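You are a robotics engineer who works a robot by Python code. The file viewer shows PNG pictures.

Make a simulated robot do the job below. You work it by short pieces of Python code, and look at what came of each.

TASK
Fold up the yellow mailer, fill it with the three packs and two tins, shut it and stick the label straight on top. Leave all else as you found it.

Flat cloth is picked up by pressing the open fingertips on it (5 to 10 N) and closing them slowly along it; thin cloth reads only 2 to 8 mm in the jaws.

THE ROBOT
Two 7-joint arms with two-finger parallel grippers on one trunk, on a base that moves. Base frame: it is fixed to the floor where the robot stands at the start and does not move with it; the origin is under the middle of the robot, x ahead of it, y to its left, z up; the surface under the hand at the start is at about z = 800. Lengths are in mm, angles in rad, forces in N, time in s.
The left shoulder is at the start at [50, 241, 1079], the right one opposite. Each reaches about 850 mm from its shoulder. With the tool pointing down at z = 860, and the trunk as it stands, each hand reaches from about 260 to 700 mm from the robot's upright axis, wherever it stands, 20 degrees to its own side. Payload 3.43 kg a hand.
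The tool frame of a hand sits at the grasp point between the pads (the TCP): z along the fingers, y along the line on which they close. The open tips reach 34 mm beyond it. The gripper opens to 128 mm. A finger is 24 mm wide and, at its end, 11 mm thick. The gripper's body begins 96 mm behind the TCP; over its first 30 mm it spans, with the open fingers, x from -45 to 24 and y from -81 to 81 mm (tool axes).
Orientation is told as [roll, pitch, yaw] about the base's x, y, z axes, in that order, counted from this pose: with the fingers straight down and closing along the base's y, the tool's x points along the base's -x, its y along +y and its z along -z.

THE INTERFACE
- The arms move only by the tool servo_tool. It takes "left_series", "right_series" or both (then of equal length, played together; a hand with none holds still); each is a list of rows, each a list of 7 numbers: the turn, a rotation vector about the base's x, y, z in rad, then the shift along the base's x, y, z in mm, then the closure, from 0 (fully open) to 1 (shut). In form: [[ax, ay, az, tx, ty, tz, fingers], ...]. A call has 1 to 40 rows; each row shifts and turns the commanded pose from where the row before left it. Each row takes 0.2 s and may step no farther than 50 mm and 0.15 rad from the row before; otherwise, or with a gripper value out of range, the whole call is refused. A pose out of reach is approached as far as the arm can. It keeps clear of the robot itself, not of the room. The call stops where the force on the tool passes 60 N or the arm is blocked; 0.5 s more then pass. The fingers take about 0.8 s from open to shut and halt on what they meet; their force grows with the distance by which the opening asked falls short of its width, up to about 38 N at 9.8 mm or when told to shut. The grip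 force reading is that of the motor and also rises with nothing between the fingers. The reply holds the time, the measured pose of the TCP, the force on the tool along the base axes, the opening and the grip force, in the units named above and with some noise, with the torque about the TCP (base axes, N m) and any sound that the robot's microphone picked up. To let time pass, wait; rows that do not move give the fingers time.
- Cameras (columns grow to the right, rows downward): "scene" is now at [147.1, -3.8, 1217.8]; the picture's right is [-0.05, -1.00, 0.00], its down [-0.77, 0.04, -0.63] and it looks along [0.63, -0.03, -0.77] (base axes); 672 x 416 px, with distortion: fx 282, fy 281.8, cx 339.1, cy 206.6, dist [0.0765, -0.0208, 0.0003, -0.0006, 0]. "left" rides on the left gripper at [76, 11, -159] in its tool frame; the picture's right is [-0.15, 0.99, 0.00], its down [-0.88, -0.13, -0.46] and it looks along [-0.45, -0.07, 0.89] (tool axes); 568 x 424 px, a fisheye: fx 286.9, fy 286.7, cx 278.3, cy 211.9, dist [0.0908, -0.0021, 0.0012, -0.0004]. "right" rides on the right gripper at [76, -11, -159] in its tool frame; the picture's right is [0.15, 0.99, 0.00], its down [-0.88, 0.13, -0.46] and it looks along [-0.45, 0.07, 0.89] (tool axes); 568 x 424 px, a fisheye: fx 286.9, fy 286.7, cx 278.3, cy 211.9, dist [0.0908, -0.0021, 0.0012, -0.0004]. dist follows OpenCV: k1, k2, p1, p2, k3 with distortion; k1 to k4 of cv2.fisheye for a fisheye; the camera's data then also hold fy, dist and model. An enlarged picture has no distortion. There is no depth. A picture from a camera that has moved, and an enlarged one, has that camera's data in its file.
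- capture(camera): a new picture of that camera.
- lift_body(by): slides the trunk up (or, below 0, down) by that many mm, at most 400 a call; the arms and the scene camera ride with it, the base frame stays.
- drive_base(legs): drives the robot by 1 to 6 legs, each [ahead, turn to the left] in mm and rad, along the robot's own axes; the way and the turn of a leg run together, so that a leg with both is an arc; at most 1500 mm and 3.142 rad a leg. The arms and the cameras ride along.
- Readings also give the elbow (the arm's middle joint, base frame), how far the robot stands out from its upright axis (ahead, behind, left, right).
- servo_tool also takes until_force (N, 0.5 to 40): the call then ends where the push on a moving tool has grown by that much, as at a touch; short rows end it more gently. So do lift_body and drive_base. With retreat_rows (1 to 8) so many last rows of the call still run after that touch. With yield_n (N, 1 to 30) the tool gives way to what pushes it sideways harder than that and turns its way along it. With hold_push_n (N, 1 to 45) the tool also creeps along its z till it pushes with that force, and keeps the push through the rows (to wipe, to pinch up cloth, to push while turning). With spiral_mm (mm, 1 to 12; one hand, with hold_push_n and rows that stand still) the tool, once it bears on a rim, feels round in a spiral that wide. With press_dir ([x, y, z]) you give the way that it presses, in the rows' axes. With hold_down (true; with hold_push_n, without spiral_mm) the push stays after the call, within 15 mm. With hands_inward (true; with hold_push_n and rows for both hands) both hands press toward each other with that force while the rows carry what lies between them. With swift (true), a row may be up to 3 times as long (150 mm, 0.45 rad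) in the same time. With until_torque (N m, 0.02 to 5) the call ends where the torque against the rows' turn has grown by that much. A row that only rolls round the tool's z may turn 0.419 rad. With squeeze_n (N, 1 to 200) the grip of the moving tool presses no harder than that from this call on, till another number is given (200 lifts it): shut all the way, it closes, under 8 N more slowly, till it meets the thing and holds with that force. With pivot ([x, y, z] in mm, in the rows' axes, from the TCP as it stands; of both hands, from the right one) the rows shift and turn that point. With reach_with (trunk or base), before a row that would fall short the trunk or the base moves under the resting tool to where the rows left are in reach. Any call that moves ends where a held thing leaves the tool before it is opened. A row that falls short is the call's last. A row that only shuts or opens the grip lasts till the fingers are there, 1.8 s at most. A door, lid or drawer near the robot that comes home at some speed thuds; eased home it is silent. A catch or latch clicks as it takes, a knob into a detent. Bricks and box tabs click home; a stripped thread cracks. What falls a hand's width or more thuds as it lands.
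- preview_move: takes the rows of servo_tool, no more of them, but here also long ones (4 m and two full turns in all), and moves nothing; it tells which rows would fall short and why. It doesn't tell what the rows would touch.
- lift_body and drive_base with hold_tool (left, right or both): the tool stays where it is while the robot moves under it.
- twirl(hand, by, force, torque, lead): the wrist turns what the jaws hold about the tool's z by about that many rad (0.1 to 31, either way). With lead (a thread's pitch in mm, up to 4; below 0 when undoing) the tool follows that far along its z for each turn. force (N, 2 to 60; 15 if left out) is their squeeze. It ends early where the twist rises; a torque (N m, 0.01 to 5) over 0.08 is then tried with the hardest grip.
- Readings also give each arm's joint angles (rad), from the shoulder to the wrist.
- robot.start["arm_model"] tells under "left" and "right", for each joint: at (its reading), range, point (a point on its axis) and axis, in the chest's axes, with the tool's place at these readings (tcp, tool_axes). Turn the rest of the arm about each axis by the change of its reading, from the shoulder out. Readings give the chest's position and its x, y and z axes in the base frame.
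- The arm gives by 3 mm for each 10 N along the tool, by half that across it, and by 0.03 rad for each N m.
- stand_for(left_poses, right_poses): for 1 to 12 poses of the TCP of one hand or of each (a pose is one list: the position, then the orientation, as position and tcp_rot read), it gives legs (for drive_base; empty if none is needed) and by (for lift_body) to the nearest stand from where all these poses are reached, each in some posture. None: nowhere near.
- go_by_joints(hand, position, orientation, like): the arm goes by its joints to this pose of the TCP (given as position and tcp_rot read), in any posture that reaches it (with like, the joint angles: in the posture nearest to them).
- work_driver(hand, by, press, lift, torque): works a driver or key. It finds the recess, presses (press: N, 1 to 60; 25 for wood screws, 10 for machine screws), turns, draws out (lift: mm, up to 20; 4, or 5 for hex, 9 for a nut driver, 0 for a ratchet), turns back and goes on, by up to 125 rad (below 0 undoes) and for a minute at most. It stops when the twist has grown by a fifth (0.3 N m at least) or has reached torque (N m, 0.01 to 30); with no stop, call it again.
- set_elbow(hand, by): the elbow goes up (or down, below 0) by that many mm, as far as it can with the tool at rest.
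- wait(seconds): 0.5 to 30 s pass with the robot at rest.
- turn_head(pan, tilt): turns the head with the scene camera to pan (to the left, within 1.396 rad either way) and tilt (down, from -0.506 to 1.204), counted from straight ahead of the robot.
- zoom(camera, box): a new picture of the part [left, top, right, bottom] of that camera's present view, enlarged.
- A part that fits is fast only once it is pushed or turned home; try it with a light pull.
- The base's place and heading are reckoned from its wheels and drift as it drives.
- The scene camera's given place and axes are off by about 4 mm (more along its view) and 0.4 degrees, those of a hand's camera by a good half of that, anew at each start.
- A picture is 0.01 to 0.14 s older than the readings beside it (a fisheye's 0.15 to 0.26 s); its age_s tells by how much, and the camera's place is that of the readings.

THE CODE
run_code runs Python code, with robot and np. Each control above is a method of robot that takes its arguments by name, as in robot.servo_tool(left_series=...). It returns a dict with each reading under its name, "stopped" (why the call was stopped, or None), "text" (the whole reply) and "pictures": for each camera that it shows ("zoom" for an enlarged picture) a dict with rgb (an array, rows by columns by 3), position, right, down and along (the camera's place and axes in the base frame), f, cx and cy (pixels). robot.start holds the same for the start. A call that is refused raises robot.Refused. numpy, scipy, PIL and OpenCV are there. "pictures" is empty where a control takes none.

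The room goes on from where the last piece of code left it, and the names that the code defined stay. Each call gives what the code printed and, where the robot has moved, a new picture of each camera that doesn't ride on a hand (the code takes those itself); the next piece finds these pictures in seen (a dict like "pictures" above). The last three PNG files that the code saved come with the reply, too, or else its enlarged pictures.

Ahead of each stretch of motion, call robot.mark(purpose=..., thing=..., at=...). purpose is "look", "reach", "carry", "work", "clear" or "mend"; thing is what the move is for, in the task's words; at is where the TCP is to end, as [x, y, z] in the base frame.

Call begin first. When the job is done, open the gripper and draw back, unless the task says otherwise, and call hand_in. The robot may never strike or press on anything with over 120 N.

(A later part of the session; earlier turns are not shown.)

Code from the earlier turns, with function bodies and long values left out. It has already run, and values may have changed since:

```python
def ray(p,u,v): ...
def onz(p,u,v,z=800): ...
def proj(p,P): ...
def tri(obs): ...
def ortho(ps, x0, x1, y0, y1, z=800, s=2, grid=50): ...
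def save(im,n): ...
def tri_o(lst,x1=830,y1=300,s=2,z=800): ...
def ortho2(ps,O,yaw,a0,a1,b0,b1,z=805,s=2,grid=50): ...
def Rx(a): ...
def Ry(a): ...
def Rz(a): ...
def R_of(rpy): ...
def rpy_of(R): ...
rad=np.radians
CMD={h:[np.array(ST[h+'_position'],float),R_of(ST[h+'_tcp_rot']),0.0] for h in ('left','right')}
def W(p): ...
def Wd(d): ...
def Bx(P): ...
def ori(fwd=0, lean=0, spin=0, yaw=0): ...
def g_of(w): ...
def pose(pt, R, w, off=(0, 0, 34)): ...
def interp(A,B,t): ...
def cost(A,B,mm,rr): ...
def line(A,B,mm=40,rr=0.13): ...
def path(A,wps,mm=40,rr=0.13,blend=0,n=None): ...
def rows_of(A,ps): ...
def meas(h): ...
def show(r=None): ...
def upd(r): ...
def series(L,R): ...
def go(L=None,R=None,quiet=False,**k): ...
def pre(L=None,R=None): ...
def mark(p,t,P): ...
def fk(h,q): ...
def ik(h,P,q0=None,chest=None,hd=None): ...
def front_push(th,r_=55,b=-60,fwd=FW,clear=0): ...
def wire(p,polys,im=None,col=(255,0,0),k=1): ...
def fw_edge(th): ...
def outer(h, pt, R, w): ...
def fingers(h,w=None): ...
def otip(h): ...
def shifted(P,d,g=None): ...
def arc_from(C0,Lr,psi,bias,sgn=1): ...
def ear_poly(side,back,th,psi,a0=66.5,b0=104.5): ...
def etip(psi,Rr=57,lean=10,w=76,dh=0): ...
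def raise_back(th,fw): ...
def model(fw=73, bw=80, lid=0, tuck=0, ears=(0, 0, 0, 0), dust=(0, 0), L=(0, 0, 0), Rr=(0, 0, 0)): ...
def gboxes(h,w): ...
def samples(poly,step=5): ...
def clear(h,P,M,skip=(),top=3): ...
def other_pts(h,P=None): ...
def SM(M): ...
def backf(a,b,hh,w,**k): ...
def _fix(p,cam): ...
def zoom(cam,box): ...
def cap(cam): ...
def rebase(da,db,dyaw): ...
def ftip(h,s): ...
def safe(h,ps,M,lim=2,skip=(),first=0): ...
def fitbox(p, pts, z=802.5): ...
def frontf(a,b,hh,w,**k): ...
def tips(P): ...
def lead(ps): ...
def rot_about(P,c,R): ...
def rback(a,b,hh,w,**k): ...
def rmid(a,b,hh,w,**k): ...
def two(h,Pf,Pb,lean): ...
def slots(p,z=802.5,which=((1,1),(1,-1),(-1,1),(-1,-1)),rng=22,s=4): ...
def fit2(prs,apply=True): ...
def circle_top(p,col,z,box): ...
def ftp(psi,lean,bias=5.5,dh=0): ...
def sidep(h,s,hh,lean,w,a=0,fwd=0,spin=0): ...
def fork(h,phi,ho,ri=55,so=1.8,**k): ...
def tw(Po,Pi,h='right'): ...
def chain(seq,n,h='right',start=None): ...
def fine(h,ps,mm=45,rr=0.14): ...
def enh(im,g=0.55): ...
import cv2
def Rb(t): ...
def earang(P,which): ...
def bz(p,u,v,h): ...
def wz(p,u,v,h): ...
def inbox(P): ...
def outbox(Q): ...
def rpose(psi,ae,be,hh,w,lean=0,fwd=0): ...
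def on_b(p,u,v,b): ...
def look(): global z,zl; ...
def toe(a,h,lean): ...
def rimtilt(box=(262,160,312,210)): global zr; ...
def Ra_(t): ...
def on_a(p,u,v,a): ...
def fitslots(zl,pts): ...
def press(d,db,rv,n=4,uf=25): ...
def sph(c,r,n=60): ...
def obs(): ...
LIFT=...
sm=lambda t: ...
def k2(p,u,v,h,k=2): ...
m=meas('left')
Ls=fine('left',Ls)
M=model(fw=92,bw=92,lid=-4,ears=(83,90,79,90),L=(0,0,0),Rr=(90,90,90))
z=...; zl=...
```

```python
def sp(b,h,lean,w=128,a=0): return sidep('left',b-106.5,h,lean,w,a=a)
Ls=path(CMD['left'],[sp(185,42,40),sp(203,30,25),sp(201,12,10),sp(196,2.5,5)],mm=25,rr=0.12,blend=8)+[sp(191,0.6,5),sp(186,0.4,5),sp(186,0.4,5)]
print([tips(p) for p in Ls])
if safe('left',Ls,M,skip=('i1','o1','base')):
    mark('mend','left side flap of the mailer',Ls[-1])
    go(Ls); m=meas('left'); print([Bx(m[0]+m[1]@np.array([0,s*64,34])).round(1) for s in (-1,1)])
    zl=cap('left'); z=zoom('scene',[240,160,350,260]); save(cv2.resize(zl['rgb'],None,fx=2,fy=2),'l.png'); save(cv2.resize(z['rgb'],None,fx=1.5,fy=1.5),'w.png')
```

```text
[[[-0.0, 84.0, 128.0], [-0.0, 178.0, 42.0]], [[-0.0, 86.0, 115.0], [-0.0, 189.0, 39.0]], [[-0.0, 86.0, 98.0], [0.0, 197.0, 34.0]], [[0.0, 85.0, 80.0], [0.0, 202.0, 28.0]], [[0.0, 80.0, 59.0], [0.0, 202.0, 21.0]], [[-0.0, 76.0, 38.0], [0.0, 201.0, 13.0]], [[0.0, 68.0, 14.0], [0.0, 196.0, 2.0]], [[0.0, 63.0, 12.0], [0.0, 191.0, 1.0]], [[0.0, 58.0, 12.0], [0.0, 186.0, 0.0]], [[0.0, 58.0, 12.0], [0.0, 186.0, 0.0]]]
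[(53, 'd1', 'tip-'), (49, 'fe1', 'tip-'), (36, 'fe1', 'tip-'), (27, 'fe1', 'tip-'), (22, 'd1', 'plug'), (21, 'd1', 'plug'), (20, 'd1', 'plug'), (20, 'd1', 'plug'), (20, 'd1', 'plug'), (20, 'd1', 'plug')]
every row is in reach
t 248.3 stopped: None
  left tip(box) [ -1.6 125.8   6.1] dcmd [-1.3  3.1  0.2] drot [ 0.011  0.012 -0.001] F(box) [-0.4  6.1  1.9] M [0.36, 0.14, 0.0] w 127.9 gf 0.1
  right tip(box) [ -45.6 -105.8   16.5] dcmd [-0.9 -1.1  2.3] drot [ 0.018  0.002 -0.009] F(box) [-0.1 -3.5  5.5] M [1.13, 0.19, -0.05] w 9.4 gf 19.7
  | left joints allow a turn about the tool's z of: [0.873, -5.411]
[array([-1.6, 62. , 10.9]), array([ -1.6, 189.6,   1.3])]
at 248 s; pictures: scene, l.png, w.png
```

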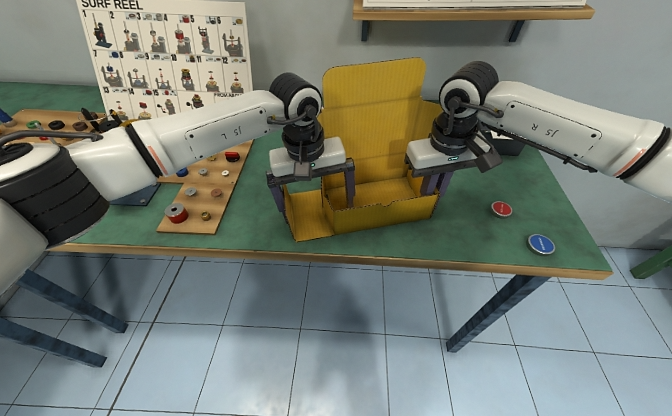

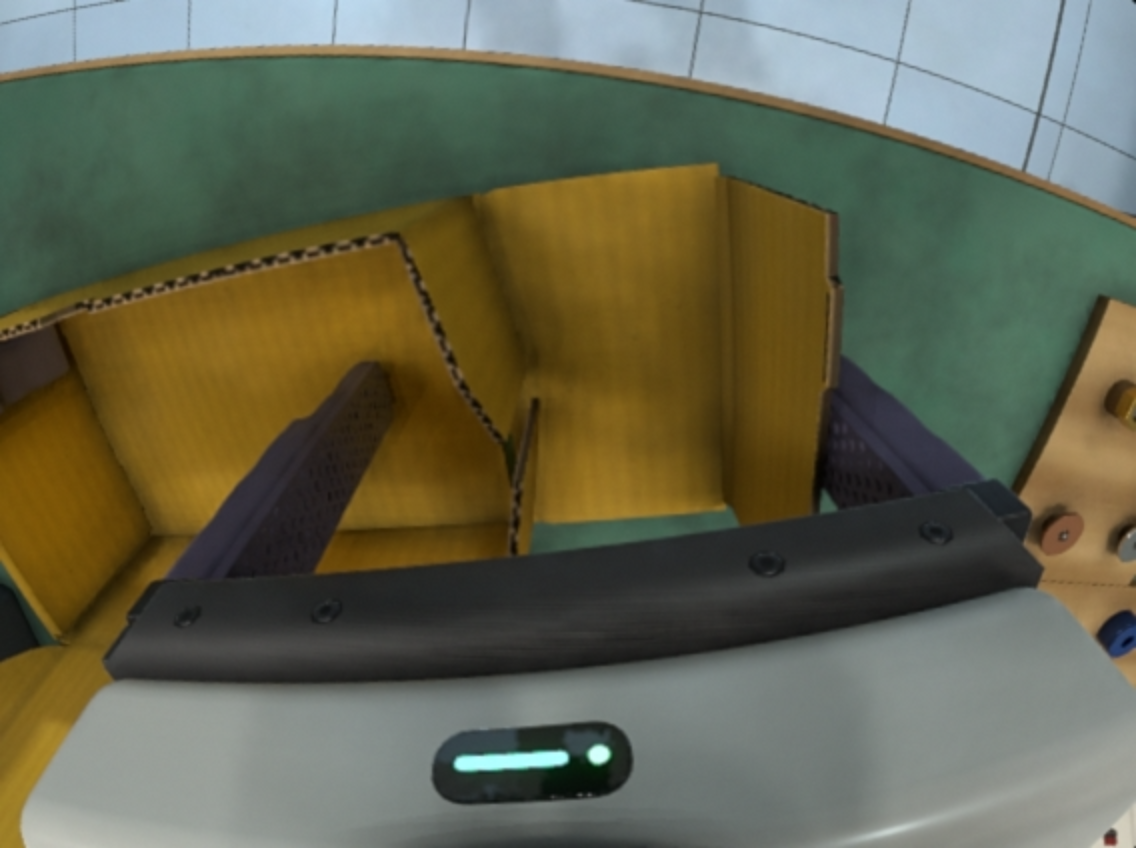

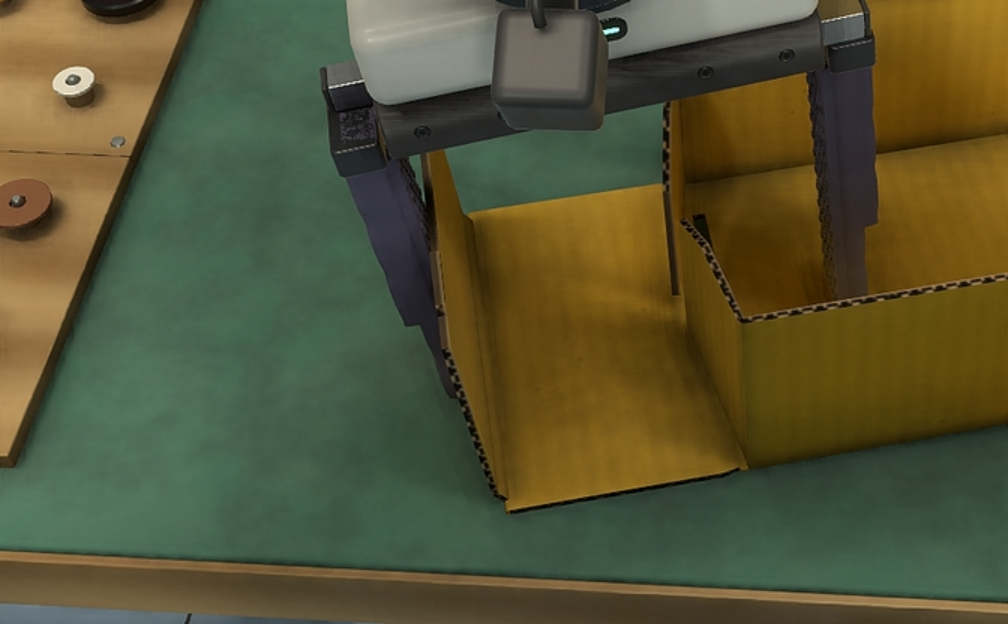

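```python
def pol(th,r_,lean,w=128,a=0): return sp(106.5+r_*np.cos(rad(th)),1.25+r_*np.sin(rad(th)),lean,w,a)
ARC=[(0.5,77,6),(4,76.5,8.5),(10,76.5,13),(18,76.5,19),(28,75.5,25.5),(39,73,32),(52,70,38),(66,67,42),(78,65.5,44)]
Ls=fine('left',[pol(*x) for x in ARC[:6]])
print([tips(p) for p in Ls])
if safe('left',Ls,M,skip=('i1','o1','base')):
    mark('work','left side flap of the mailer',Ls[-1])
    go(Ls); print(tips(meas('left')))
    zl=cap('left'); z=zoom('scene',[230,130,370,260]); save(cv2.resize(zl['rgb'],None,fx=2,fy=2),'l.png'); save(cv2.resize(z['rgb'],None,fx=1.5,fy=1.5),'w.png')
```

```text
[[[0.0, 56.0, 15.0], [0.0, 183.0, 2.0]], [[-0.0, 56.0, 26.0], [-0.0, 183.0, 7.0]], [[0.0, 57.0, 43.0], [-0.0, 182.0, 15.0]], [[-0.0, 58.0, 67.0], [-0.0, 179.0, 25.0]], [[-0.0, 58.0, 92.0], [-0.0, 173.0, 37.0]], [[-0.0, 55.0, 115.0], [-0.0, 163.0, 47.0]]]
[(20, 'd1', 'plug'), (21, 'd1', 'plug'), (21, 'd1', 'plug'), (22, 'd1', 'plug'), (26, 'd1', 'plug'), (34, 'd1', 'plug')]
every row is in reach
t 250.0 stopped: None
  left tip(box) [  1.  112.6  80.2] dcmd [ 1.   3.2 -0.6] drot [0.014 0.004 0.002] F(box) [-0.1  7.3  2.1] M [0.56, 0.19, -0.05] w 127.9 gf 0.6
  right tip(box) [ -46.2 -108.    17.2] dcmd [-1.4 -3.3  3. ] drot [ 0.018  0.001 -0.015] F(box) [-1.6 -5.8  5.5] M [1.22, 0.19, -0.17] w 9.5 gf 19.8
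  | left joints allow a turn about the tool's z of: [0.873, -5.061]
[[1.0, 58.0, 113.0], [1.0, 167.0, 47.0]]
at 250 s; pictures: scene, l.png, w.png
```

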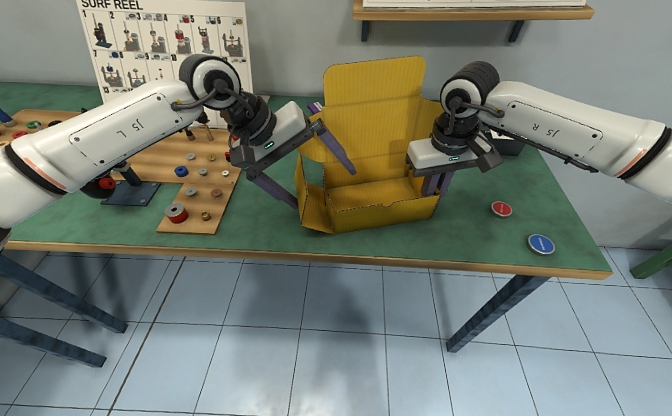

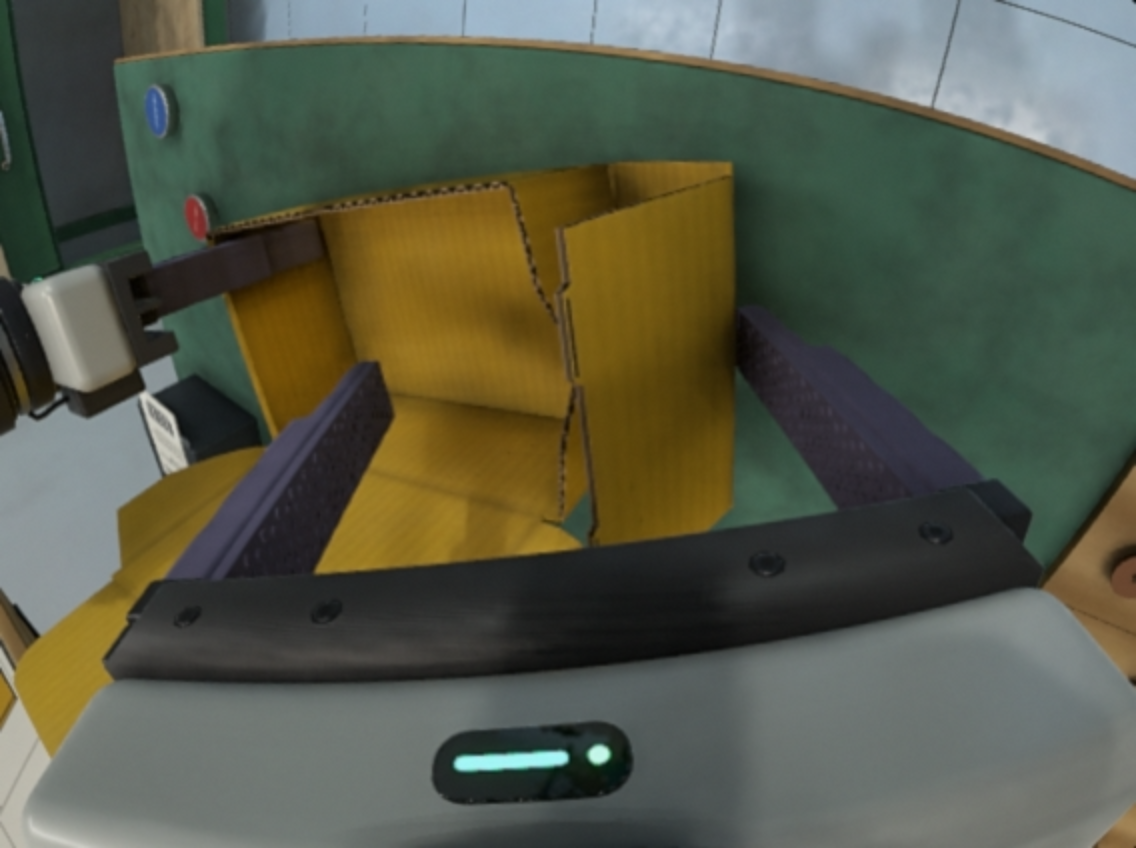

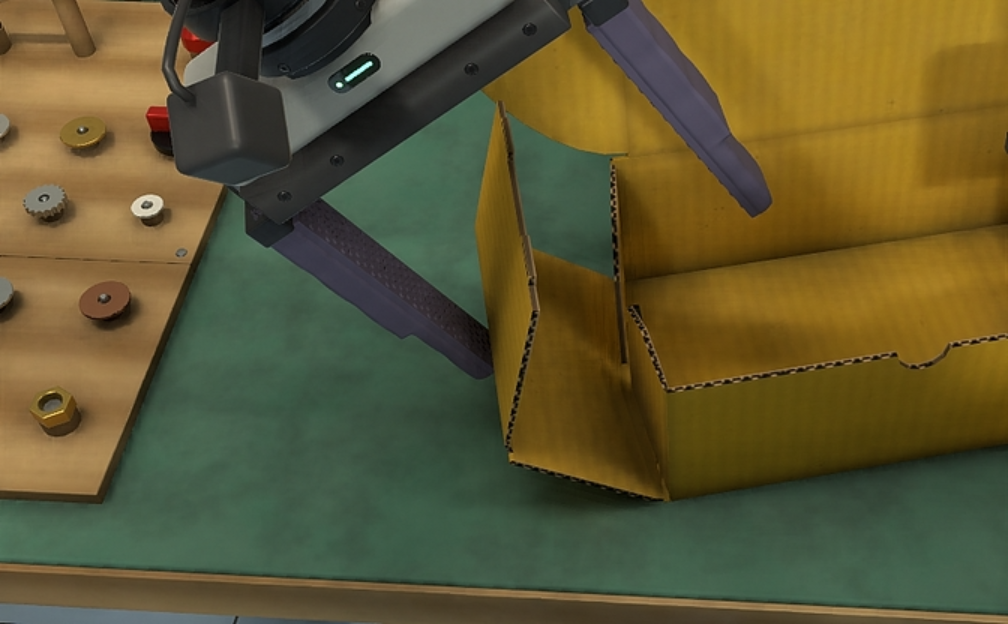

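```python
Ls=fine('left',[pol(*x) for x in ((46,72,38),(55,70,43),(66,67.5,45),(77,66,45))])
print([tips(p) for p in Ls])
if safe('left',Ls,M,skip=('i1','o1','base')):
    go(Ls); print(tips(meas('left')))
    zl=cap('left'); z=zoom('scene',[260,120,400,250]); save(cv2.resize(zl['rgb'],None,fx=2,fy=2),'l.png'); save(cv2.resize(z['rgb'],None,fx=1.5,fy=1.5),'w.png')
```

```text
[[[0.0, 56.0, 132.0], [0.0, 157.0, 53.0]], [[0.0, 53.0, 146.0], [0.0, 147.0, 59.0]], [[0.0, 43.0, 153.0], [0.0, 134.0, 63.0]], [[0.0, 31.0, 156.0], [0.0, 121.0, 66.0]]]
[(40, 'd1', 'plug'), (31, 'be1', 'tip+'), (18, 'be1', 'tip+'), (7, 'be1', 'tip+')]
every row is in reach
t 251.4 stopped: None
  left tip(box) [ -1.   79.8 120.8] dcmd [-0.9  3.3 10.3] drot [ 0.015  0.002 -0.005] F(box) [-1.3  6.8 17.6] M [0.81, 0.39, -0.08] w 126.9 gf 0.1
  right tip(box) [ -46.4 -108.    17.6] dcmd [-1.7 -3.3  3.4] drot [ 0.018 -0.    -0.014] F(box) [-0.3 -5.6  5.4] M [1.12, 0.21, -0.16] w 9.4 gf 19.0
  | left joints allow a turn about the tool's z of: [0.698, -5.236]
[[-1.0, 34.0, 165.0], [-1.0, 126.0, 76.0]]
at 251 s; pictures: scene, l.png, w.png
```

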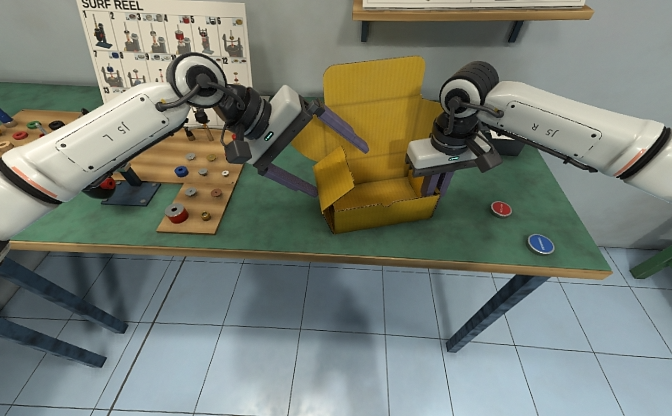

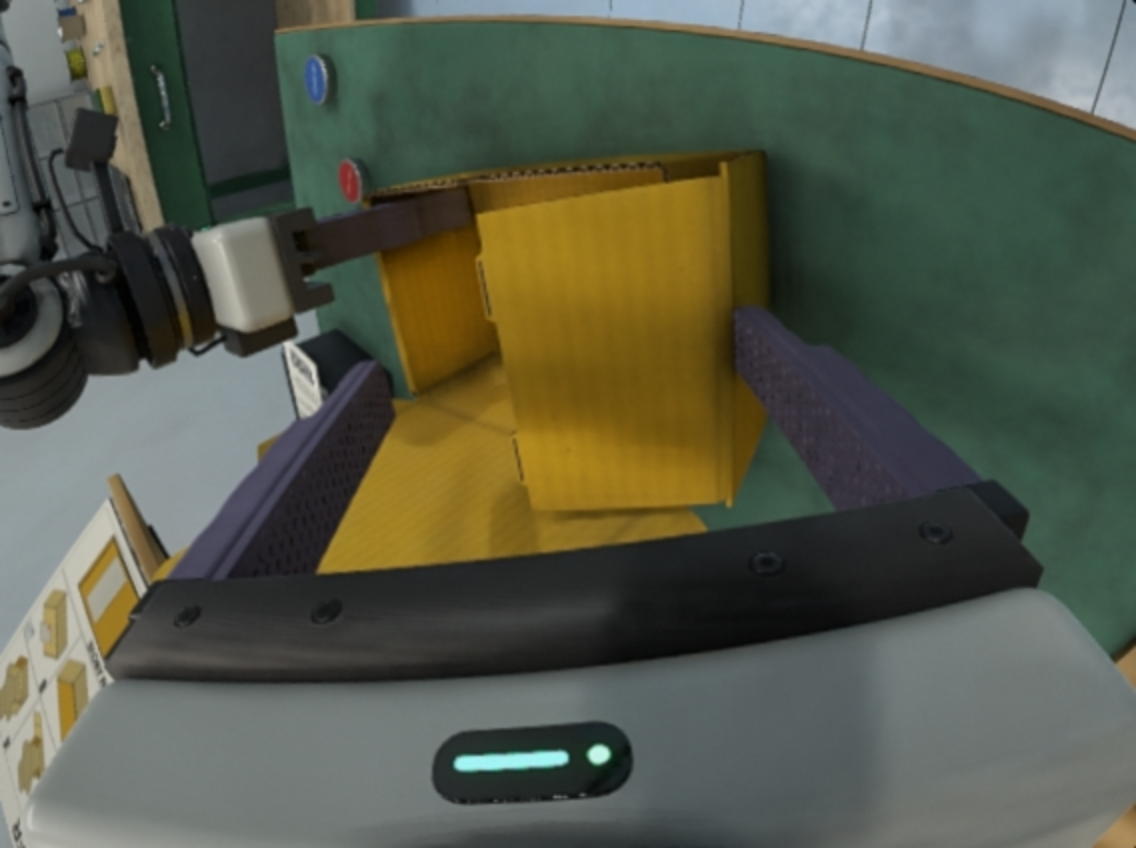

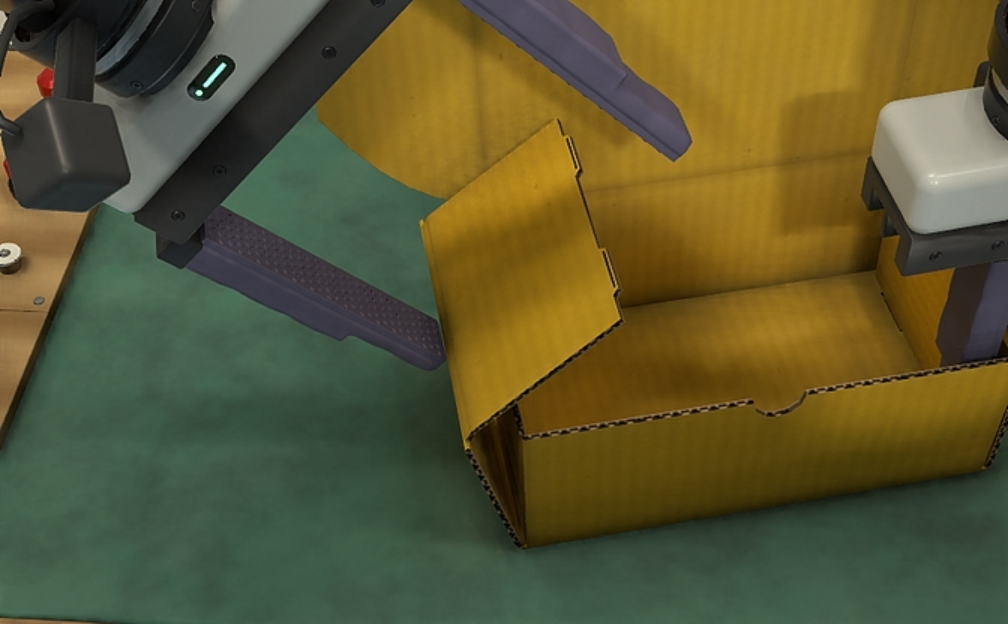

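```python
Ls=fine('left',[pol(83,66.5,50),pol(88,66,55)])
Ls+=[Ls[-1]]
if safe('left',Ls,M,skip=('i1','o1','base','be1','fe1')):
    go(Ls); print(tips(meas('left')))
    zl=cap('left'); z=zoom('scene',[260,120,400,250]); save(cv2.resize(zl['rgb'],None,fx=2,fy=2),'l.png'); save(cv2.resize(z['rgb'],None,fx=1.5,fy=1.5),'w.png')
```

```text
[(35, 'd1', 'plug'), (35, 'd1', 'plug'), (35, 'd1', 'plug')]
every row is in reach
t 252.4 stopped: None
  left tip(box) [ -0.3  73.  118.9] dcmd [-0.3  0.8 -0.6] drot [0.003 0.004 0.   ] F(box) [-0.3  1.2 -0.7] M [0.1, 0.03, -0.01] w 127.9 gf 0.0
  right tip(box) [ -44.  -106.1   16.6] dcmd [ 0.6 -1.5  2.4] drot [ 0.019 -0.002 -0.012] F(box) [ 0.4 -1.5  5.4] M [1.13, 0.22, -0.1] w 9.5 gf 19.5
  | left joints allow a turn about the tool's z of: [0.524, -6.283]
[[-0.0, 36.0, 171.0], [-1.0, 110.0, 67.0]]
at 252 s; pictures: scene, l.png, w.png
```

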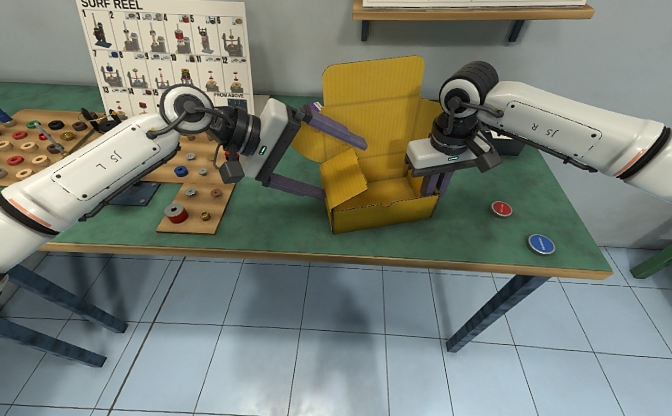

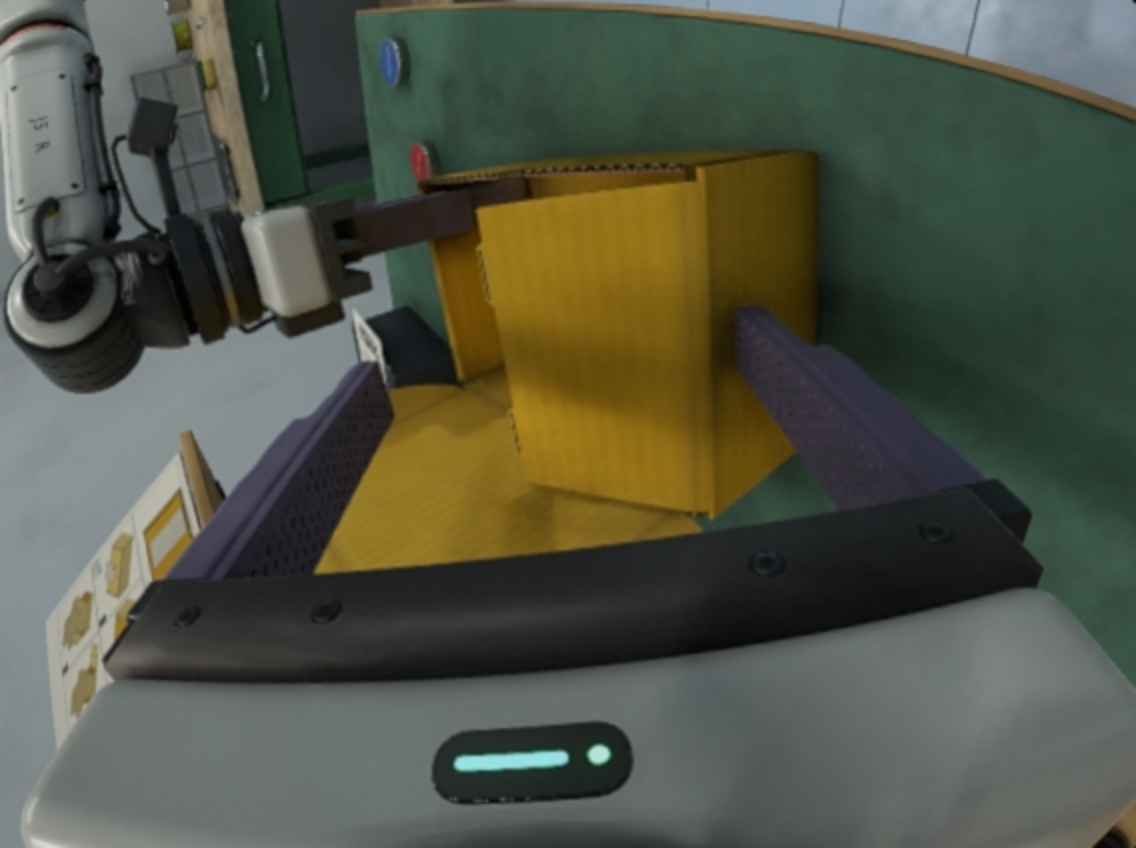

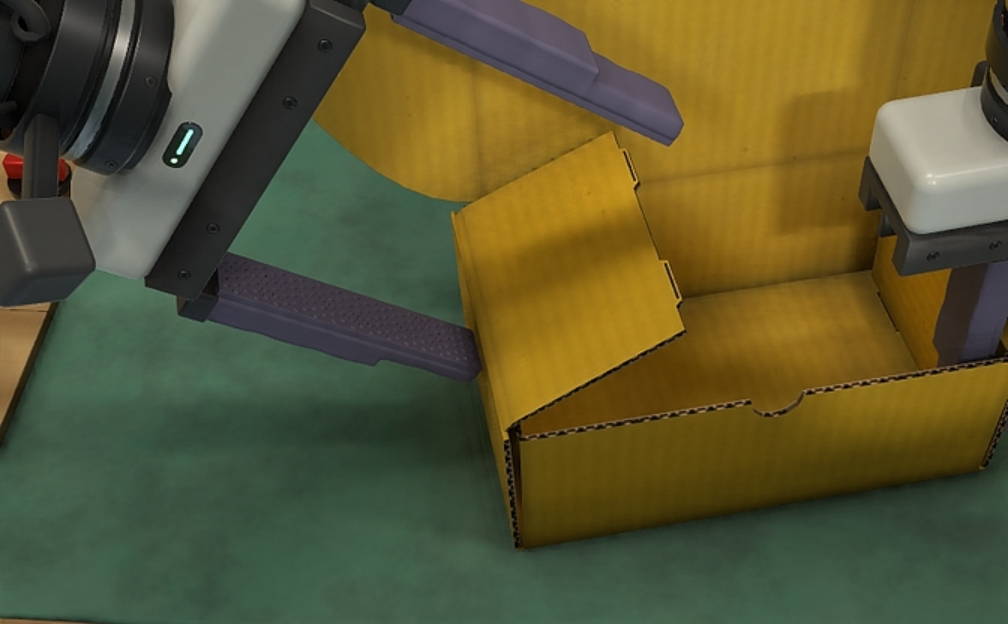

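```python
Mx=model(fw=92,bw=92,lid=-4,ears=(88,90,88,90),L=(88,30,31),Rr=(90,90,90)); MM=list(Mx.values())
zl2=zoom('left',[200,50,440,290])
save(wire(zl2,MM,k=2),'l.png'); save(wire(z,MM,k=2),'w.png'); pr_=cap('right'); save(wire(pr_,MM,k=2),'r.png')
```

```text
at 252 s; pictures: l.png, w.png, r.png
```

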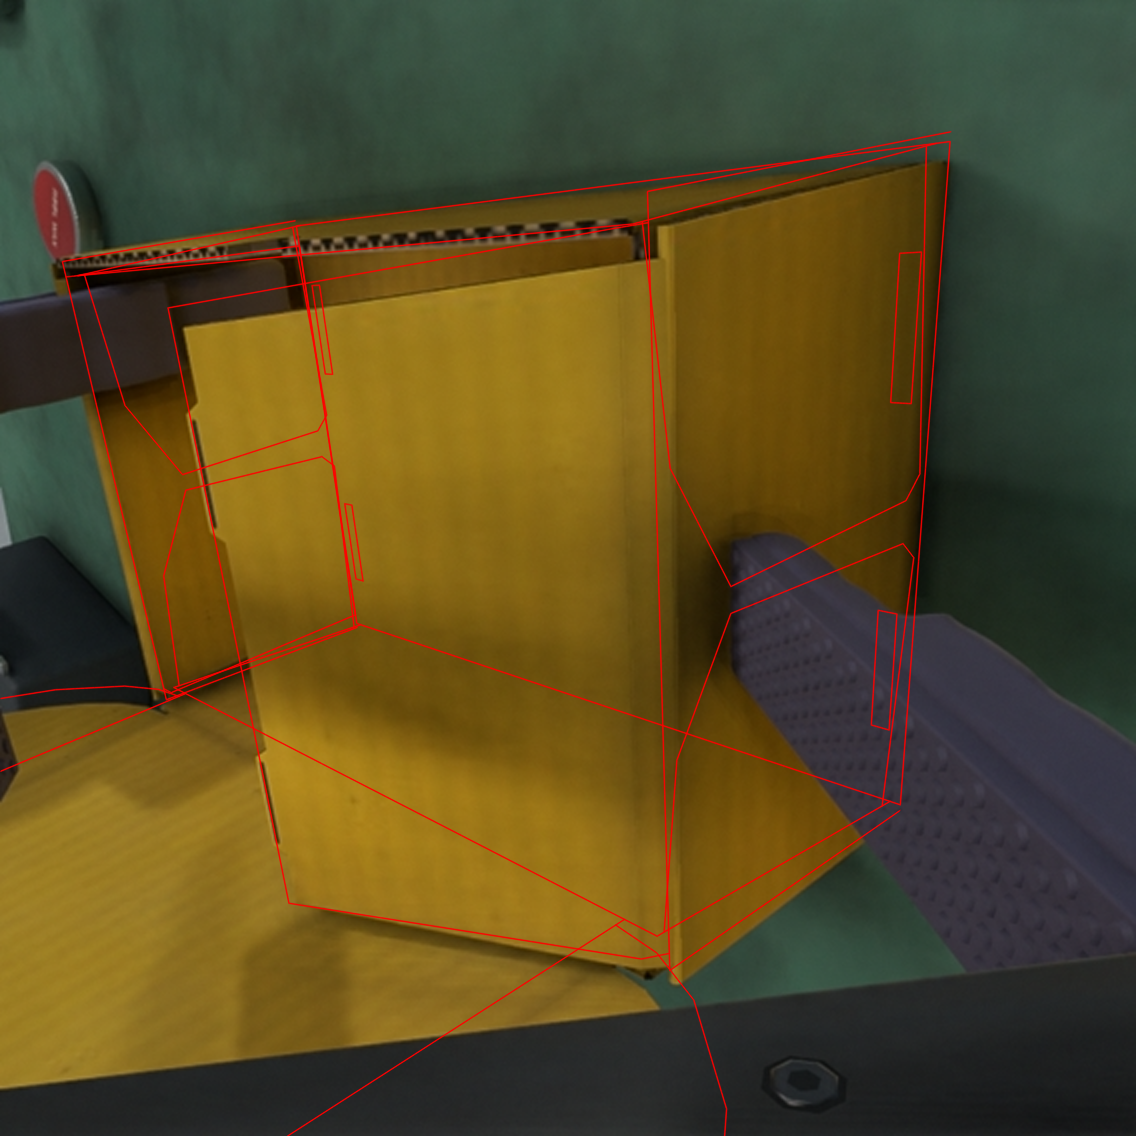

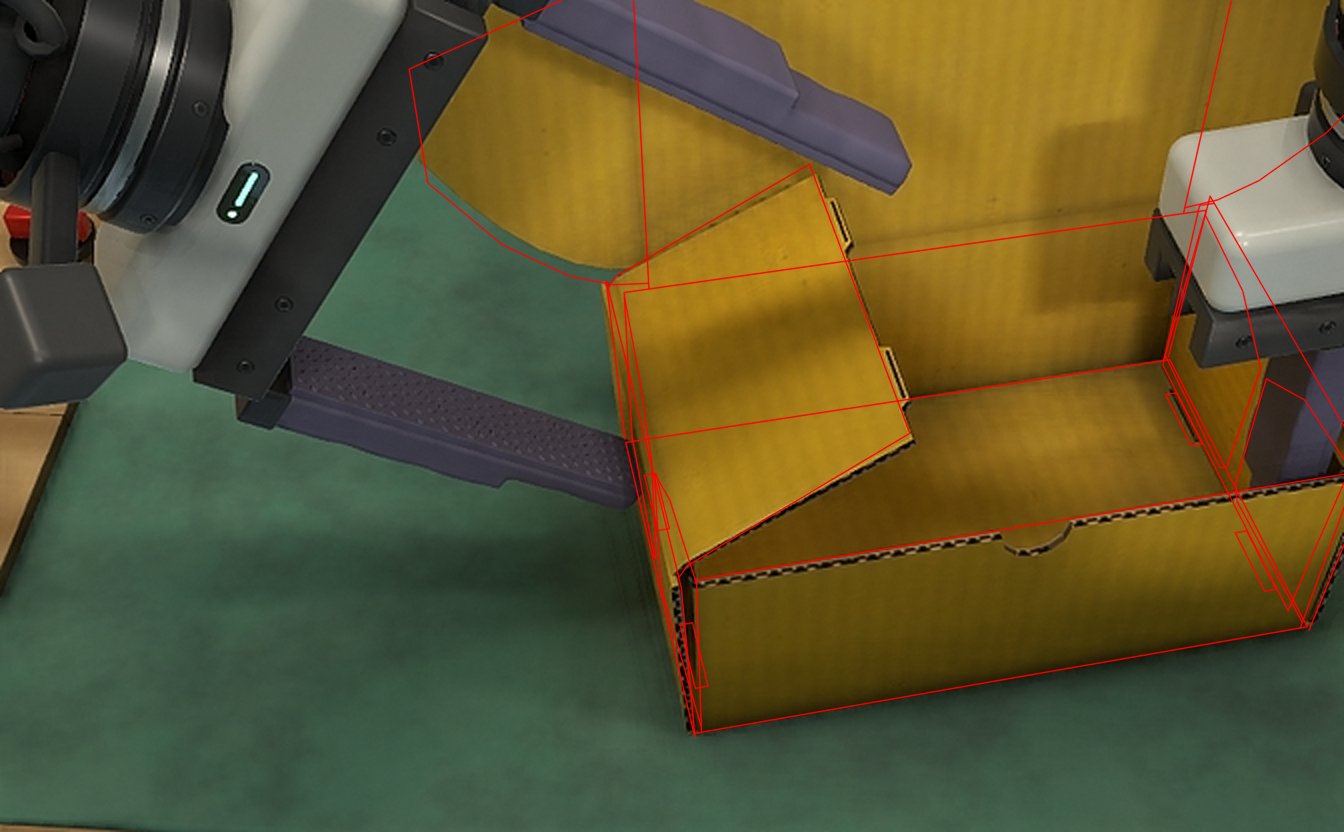

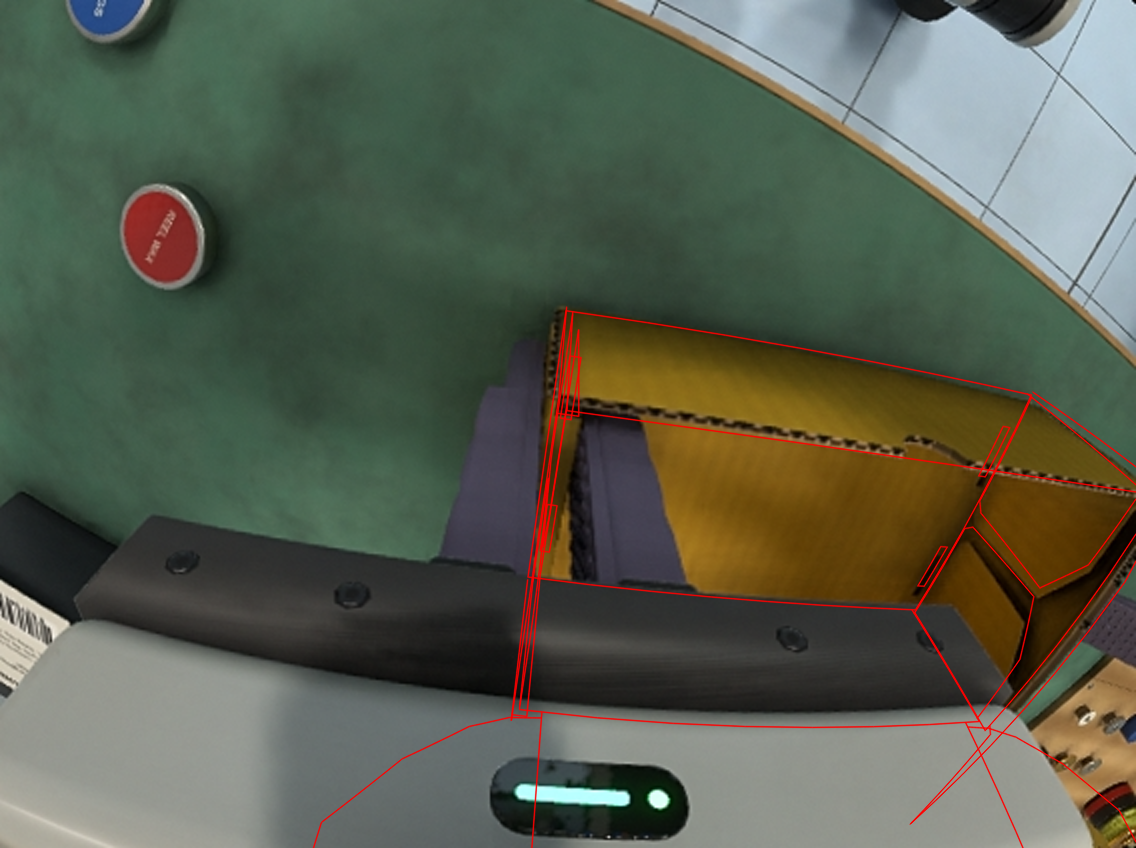

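```python
for nm,uv,h in (('fb',(948,161),1),('ft',(675,227),79.5),('bt',(683,983),79.5),('wall top out',(600,221),78),('wall top in',(600,236),78),('inner f',(184,327),123),('inner b',(290,903),123)):
    print(nm,np.round(k2(zl2,*uv,h),1))
print(Bx(zl2['position']))
for nm,uv,h in (('R fb',(556,307),1),('R wall out',(600,400),78),('R wall out2',(880,441),78),('L fb',(1032,396),1)): print(nm,np.round(k2(pr_,*uv,h),1))
```

```text
fb [-62.8 105.6   1. ]
ft [-62.4 112.5  79.5]
bt [ 70.8 110.9  79.5]
wall top out [-64.   96.7  78. ]
wall top in [-61.9  96.6  78. ]
inner f [-57.   42.3 123. ]
inner b [ 63.3  38.3 123. ]
[-73.88573036 235.89302446 220.83832089]
R fb [ -66.3 -110.2    1. ]
R wall out [-66.9 -96.1  78. ]
R wall out2 [-66.8 -17.7  78. ]
L fb [-65.  109.1   1. ]
at 252 s; pictures: none, as the robot has not moved
```

```python
rebase(2.4,0,-0.015)
M=model(fw=89.5,bw=89,lid=-4,ears=(90,90,90,90),L=(90,45,45),Rr=(90,90,90)); M['other']=other_pts('right'); M.update(obs())
AF=-46
Ls=path(CMD['left'],[sidep('left',2.2,66,49,100,a=-25),fork('left',56,65.5,a=AF,so=1.8)],mm=25,rr=0.1,blend=10)
Ls+=fine('left',[fork('left',f,ho,a=AF,so=1.5) for f,ho in ((68,65),(80,64),(92,63),(102,61))])
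print([(tips(p),round(128*(1-p[2]))) for p in Ls])
if safe('left',Ls,M,skip=('i1','o1','base','be1','fe1')):
    mark('work','left inner wall of the mailer',Ls[-1])
    go(Ls); print(tips(meas('left')))
    zl=cap('left'); z=zoom('scene',[260,120,400,250]); save(cv2.resize(zl['rgb'],None,fx=2,fy=2),'l.png'); save(cv2.resize(z['rgb'],None,fx=1.5,fy=1.5),'w.png')
```

```text
[([[-17.0, 40.0, 152.0], [-17.0, 109.0, 67.0]], 110), ([[-32.0, 48.0, 134.0], [-32.0, 109.0, 66.0]], 91), ([[-46.0, 59.0, 117.0], [-46.0, 108.0, 66.0]], 71), ([[-17.0, 39.0, 149.0], [-18.0, 110.0, 67.0]], 108), ([[-32.0, 45.0, 127.0], [-32.0, 110.0, 67.0]], 89), ([[-46.0, 53.0, 107.0], [-46.0, 108.0, 65.0]], 69), ([[-46.0, 51.0, 101.0], [-46.0, 108.0, 64.0]], 68), ([[-46.0, 49.0, 95.0], [-46.0, 108.0, 64.0]], 67), ([[-46.0, 48.0, 89.0], [-46.0, 108.0, 63.0]], 65), ([[-46.0, 48.0, 84.0], [-46.0, 108.0, 63.0]], 64), ([[-46.0, 48.0, 74.0], [-46.0, 108.0, 61.0]], 61)]
[(38, 'f', 'tip+'), (23, 'f', 'tip+'), (10, 'f', 'tip+'), (37, 'f', 'tip+'), (23, 'f', 'tip+'), (10, 'f', 'tip+'), (9, 'f', 'tip+'), (9, 'f', 'tip+'), (9, 'f', 'tip+'), (9, 'f', 'tip+'), (9, 'f', 'tip-')]
every row is in reach
t 254.9 stopped: None
  left tip(box) [-45.1  78.   67.7] dcmd [ 1.2 -0.2  0.4] drot [ 0.001  0.009 -0.003] F(box) [0.2 1.5 1.5] M [0.09, 0.01, -0.02] w 61.8 gf 0.7
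  right tip(box) [ -44.6 -106.8   16.3] dcmd [ 0.8 -1.5  2.1] drot [ 0.022 -0.001 -0.015] F(box) [ 0.3 -4.2  5. ] M [1.12, 0.13, -0.2] w 9.5 gf 19.8
  | left joints allow a turn about the tool's z of: [1.047, -5.236]
[[-45.0, 48.0, 74.0], [-45.0, 108.0, 61.0]]
at 255 s; pictures: scene, l.png, w.png
```

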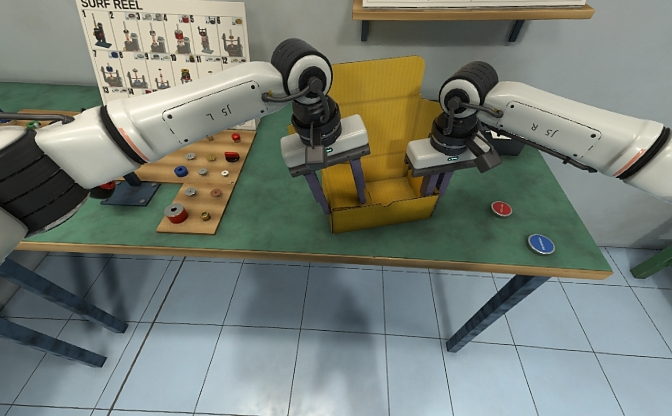

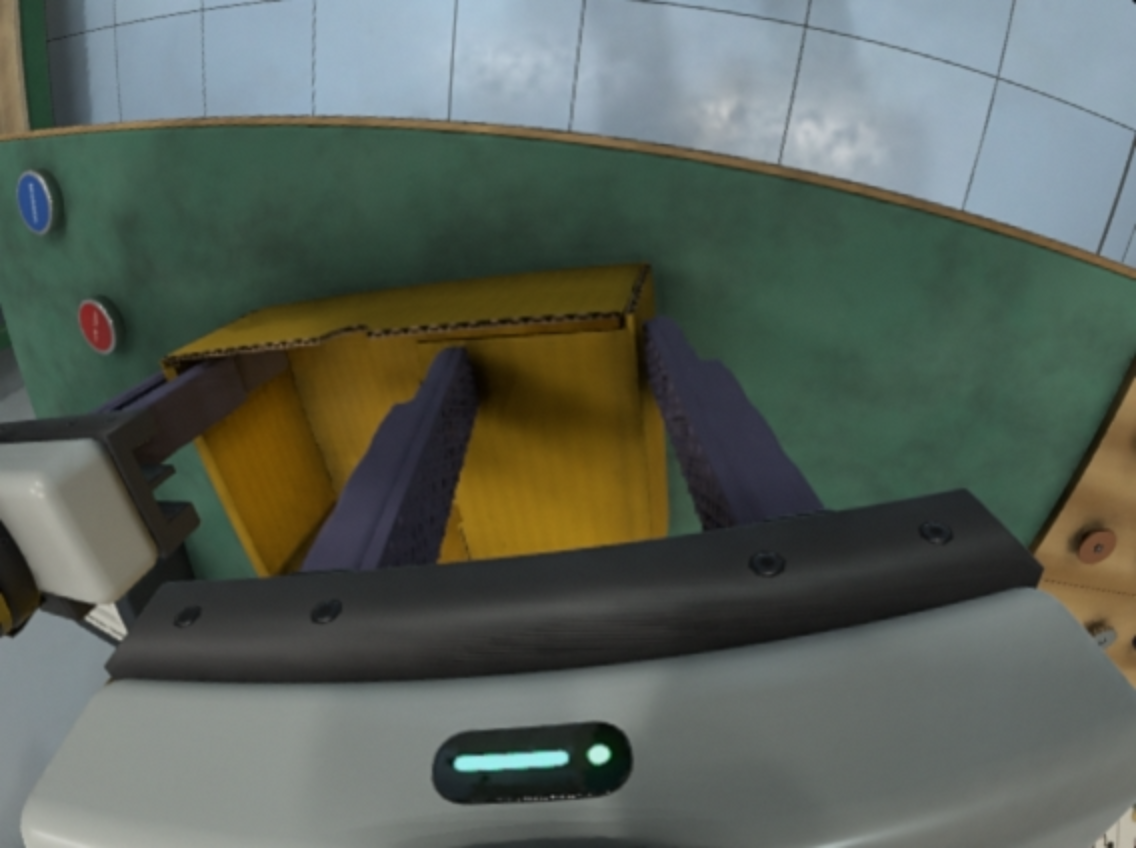

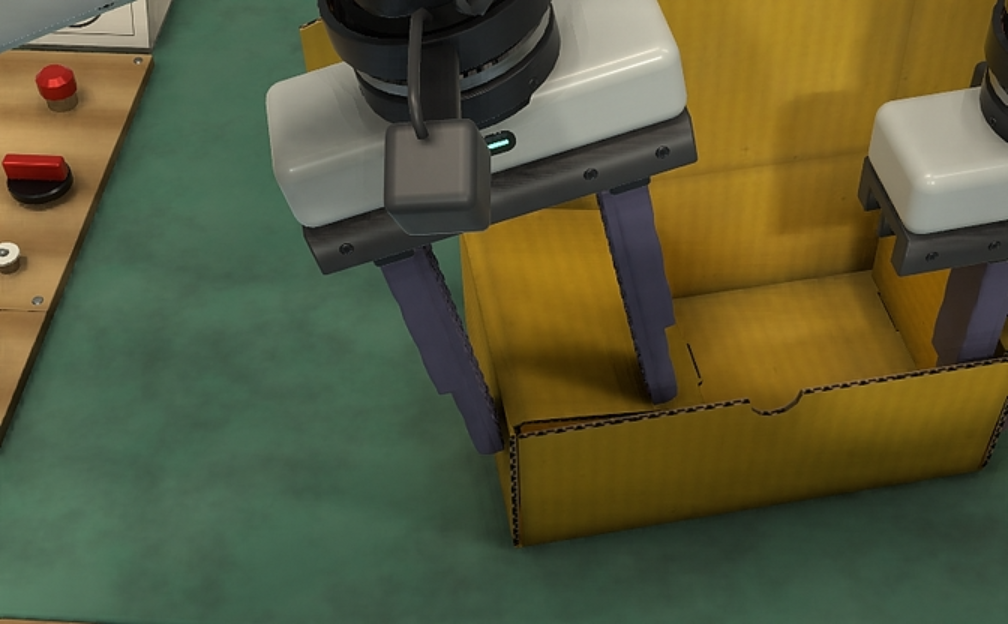

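```python
print(np.round(k2(zl,651,265,1),1),np.round(k2(zl,636,314,80),1))
def fine2(A,ps,mm=45,rr=0.14):
    out=[]
    for p in ps: out+=line(A,p,mm,rr); A=p
    return out
Ls=fine2(CMD['left'],[fork('left',f,ho,ri=ri,a=AF,so=1.2) for f,ho,ri in ((113,57,55),(125,49,55),(137,40.5,57),(149,31,60),(159,24,63),(167,19,66))])
print([(tips(p),round(128*(1-p[2]))) for p in Ls])
if safe('left',Ls,M,skip=('i1','o1','base','be1','fe1')):
    go(Ls); print(tips(meas('left')))
    zl=zoom('left',[220,110,380,270]); z=zoom('scene',[280,150,380,240]); save(cv2.resize(zl['rgb'],None,fx=2,fy=2),'l.png'); save(cv2.resize(z['rgb'],None,fx=1.5,fy=1.5),'w.png')
```

```text
[-64.7 107.8   1. ] [-66.3 107.9  80. ]
[([[-46.0, 51.0, 63.0], [-46.0, 108.0, 57.0]], 57), ([[-46.0, 56.0, 53.0], [-46.0, 108.0, 49.0]], 52), ([[-46.0, 62.0, 42.0], [-46.0, 108.0, 40.0]], 46), ([[-46.0, 69.0, 31.0], [-46.0, 108.0, 31.0]], 38), ([[-46.0, 77.0, 23.0], [-46.0, 108.0, 24.0]], 30), ([[-46.0, 85.0, 17.0], [-46.0, 108.0, 19.0]], 23)]
[(9, 'f', 'tip+'), (8, 'f', 'tip-'), (8, 'f', 'tip-'), (8, 'f', 'tip-'), (8, 'f', 'tip-'), (8, 'f', 'tip+')]
every row is in reach
t 256.5 stopped: None
  left tip(box) [-45.8  93.3  29.3] dcmd [ 0.1 -1.9 11.4] drot [-0.033 -0.009 -0.008] F(box) [-0.9  6.  25.2] M [-0.75, -0.03, -0.14] w 27.4 gf 16.1
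  right tip(box) [ -47.5 -109.9   14.9] dcmd [-1.9 -4.6  0.7] drot [ 0.023  0.001 -0.019] F(box) [ 1.8 -8.1  1.4] M [1.3, 0.28, -0.1] w 9.7 gf 20.7
  | left joints allow a turn about the tool's z of: [1.047, -5.061]
[[-46.0, 82.0, 29.0], [-46.0, 105.0, 30.0]]
at 257 s; pictures: scene, l.png, w.png
```

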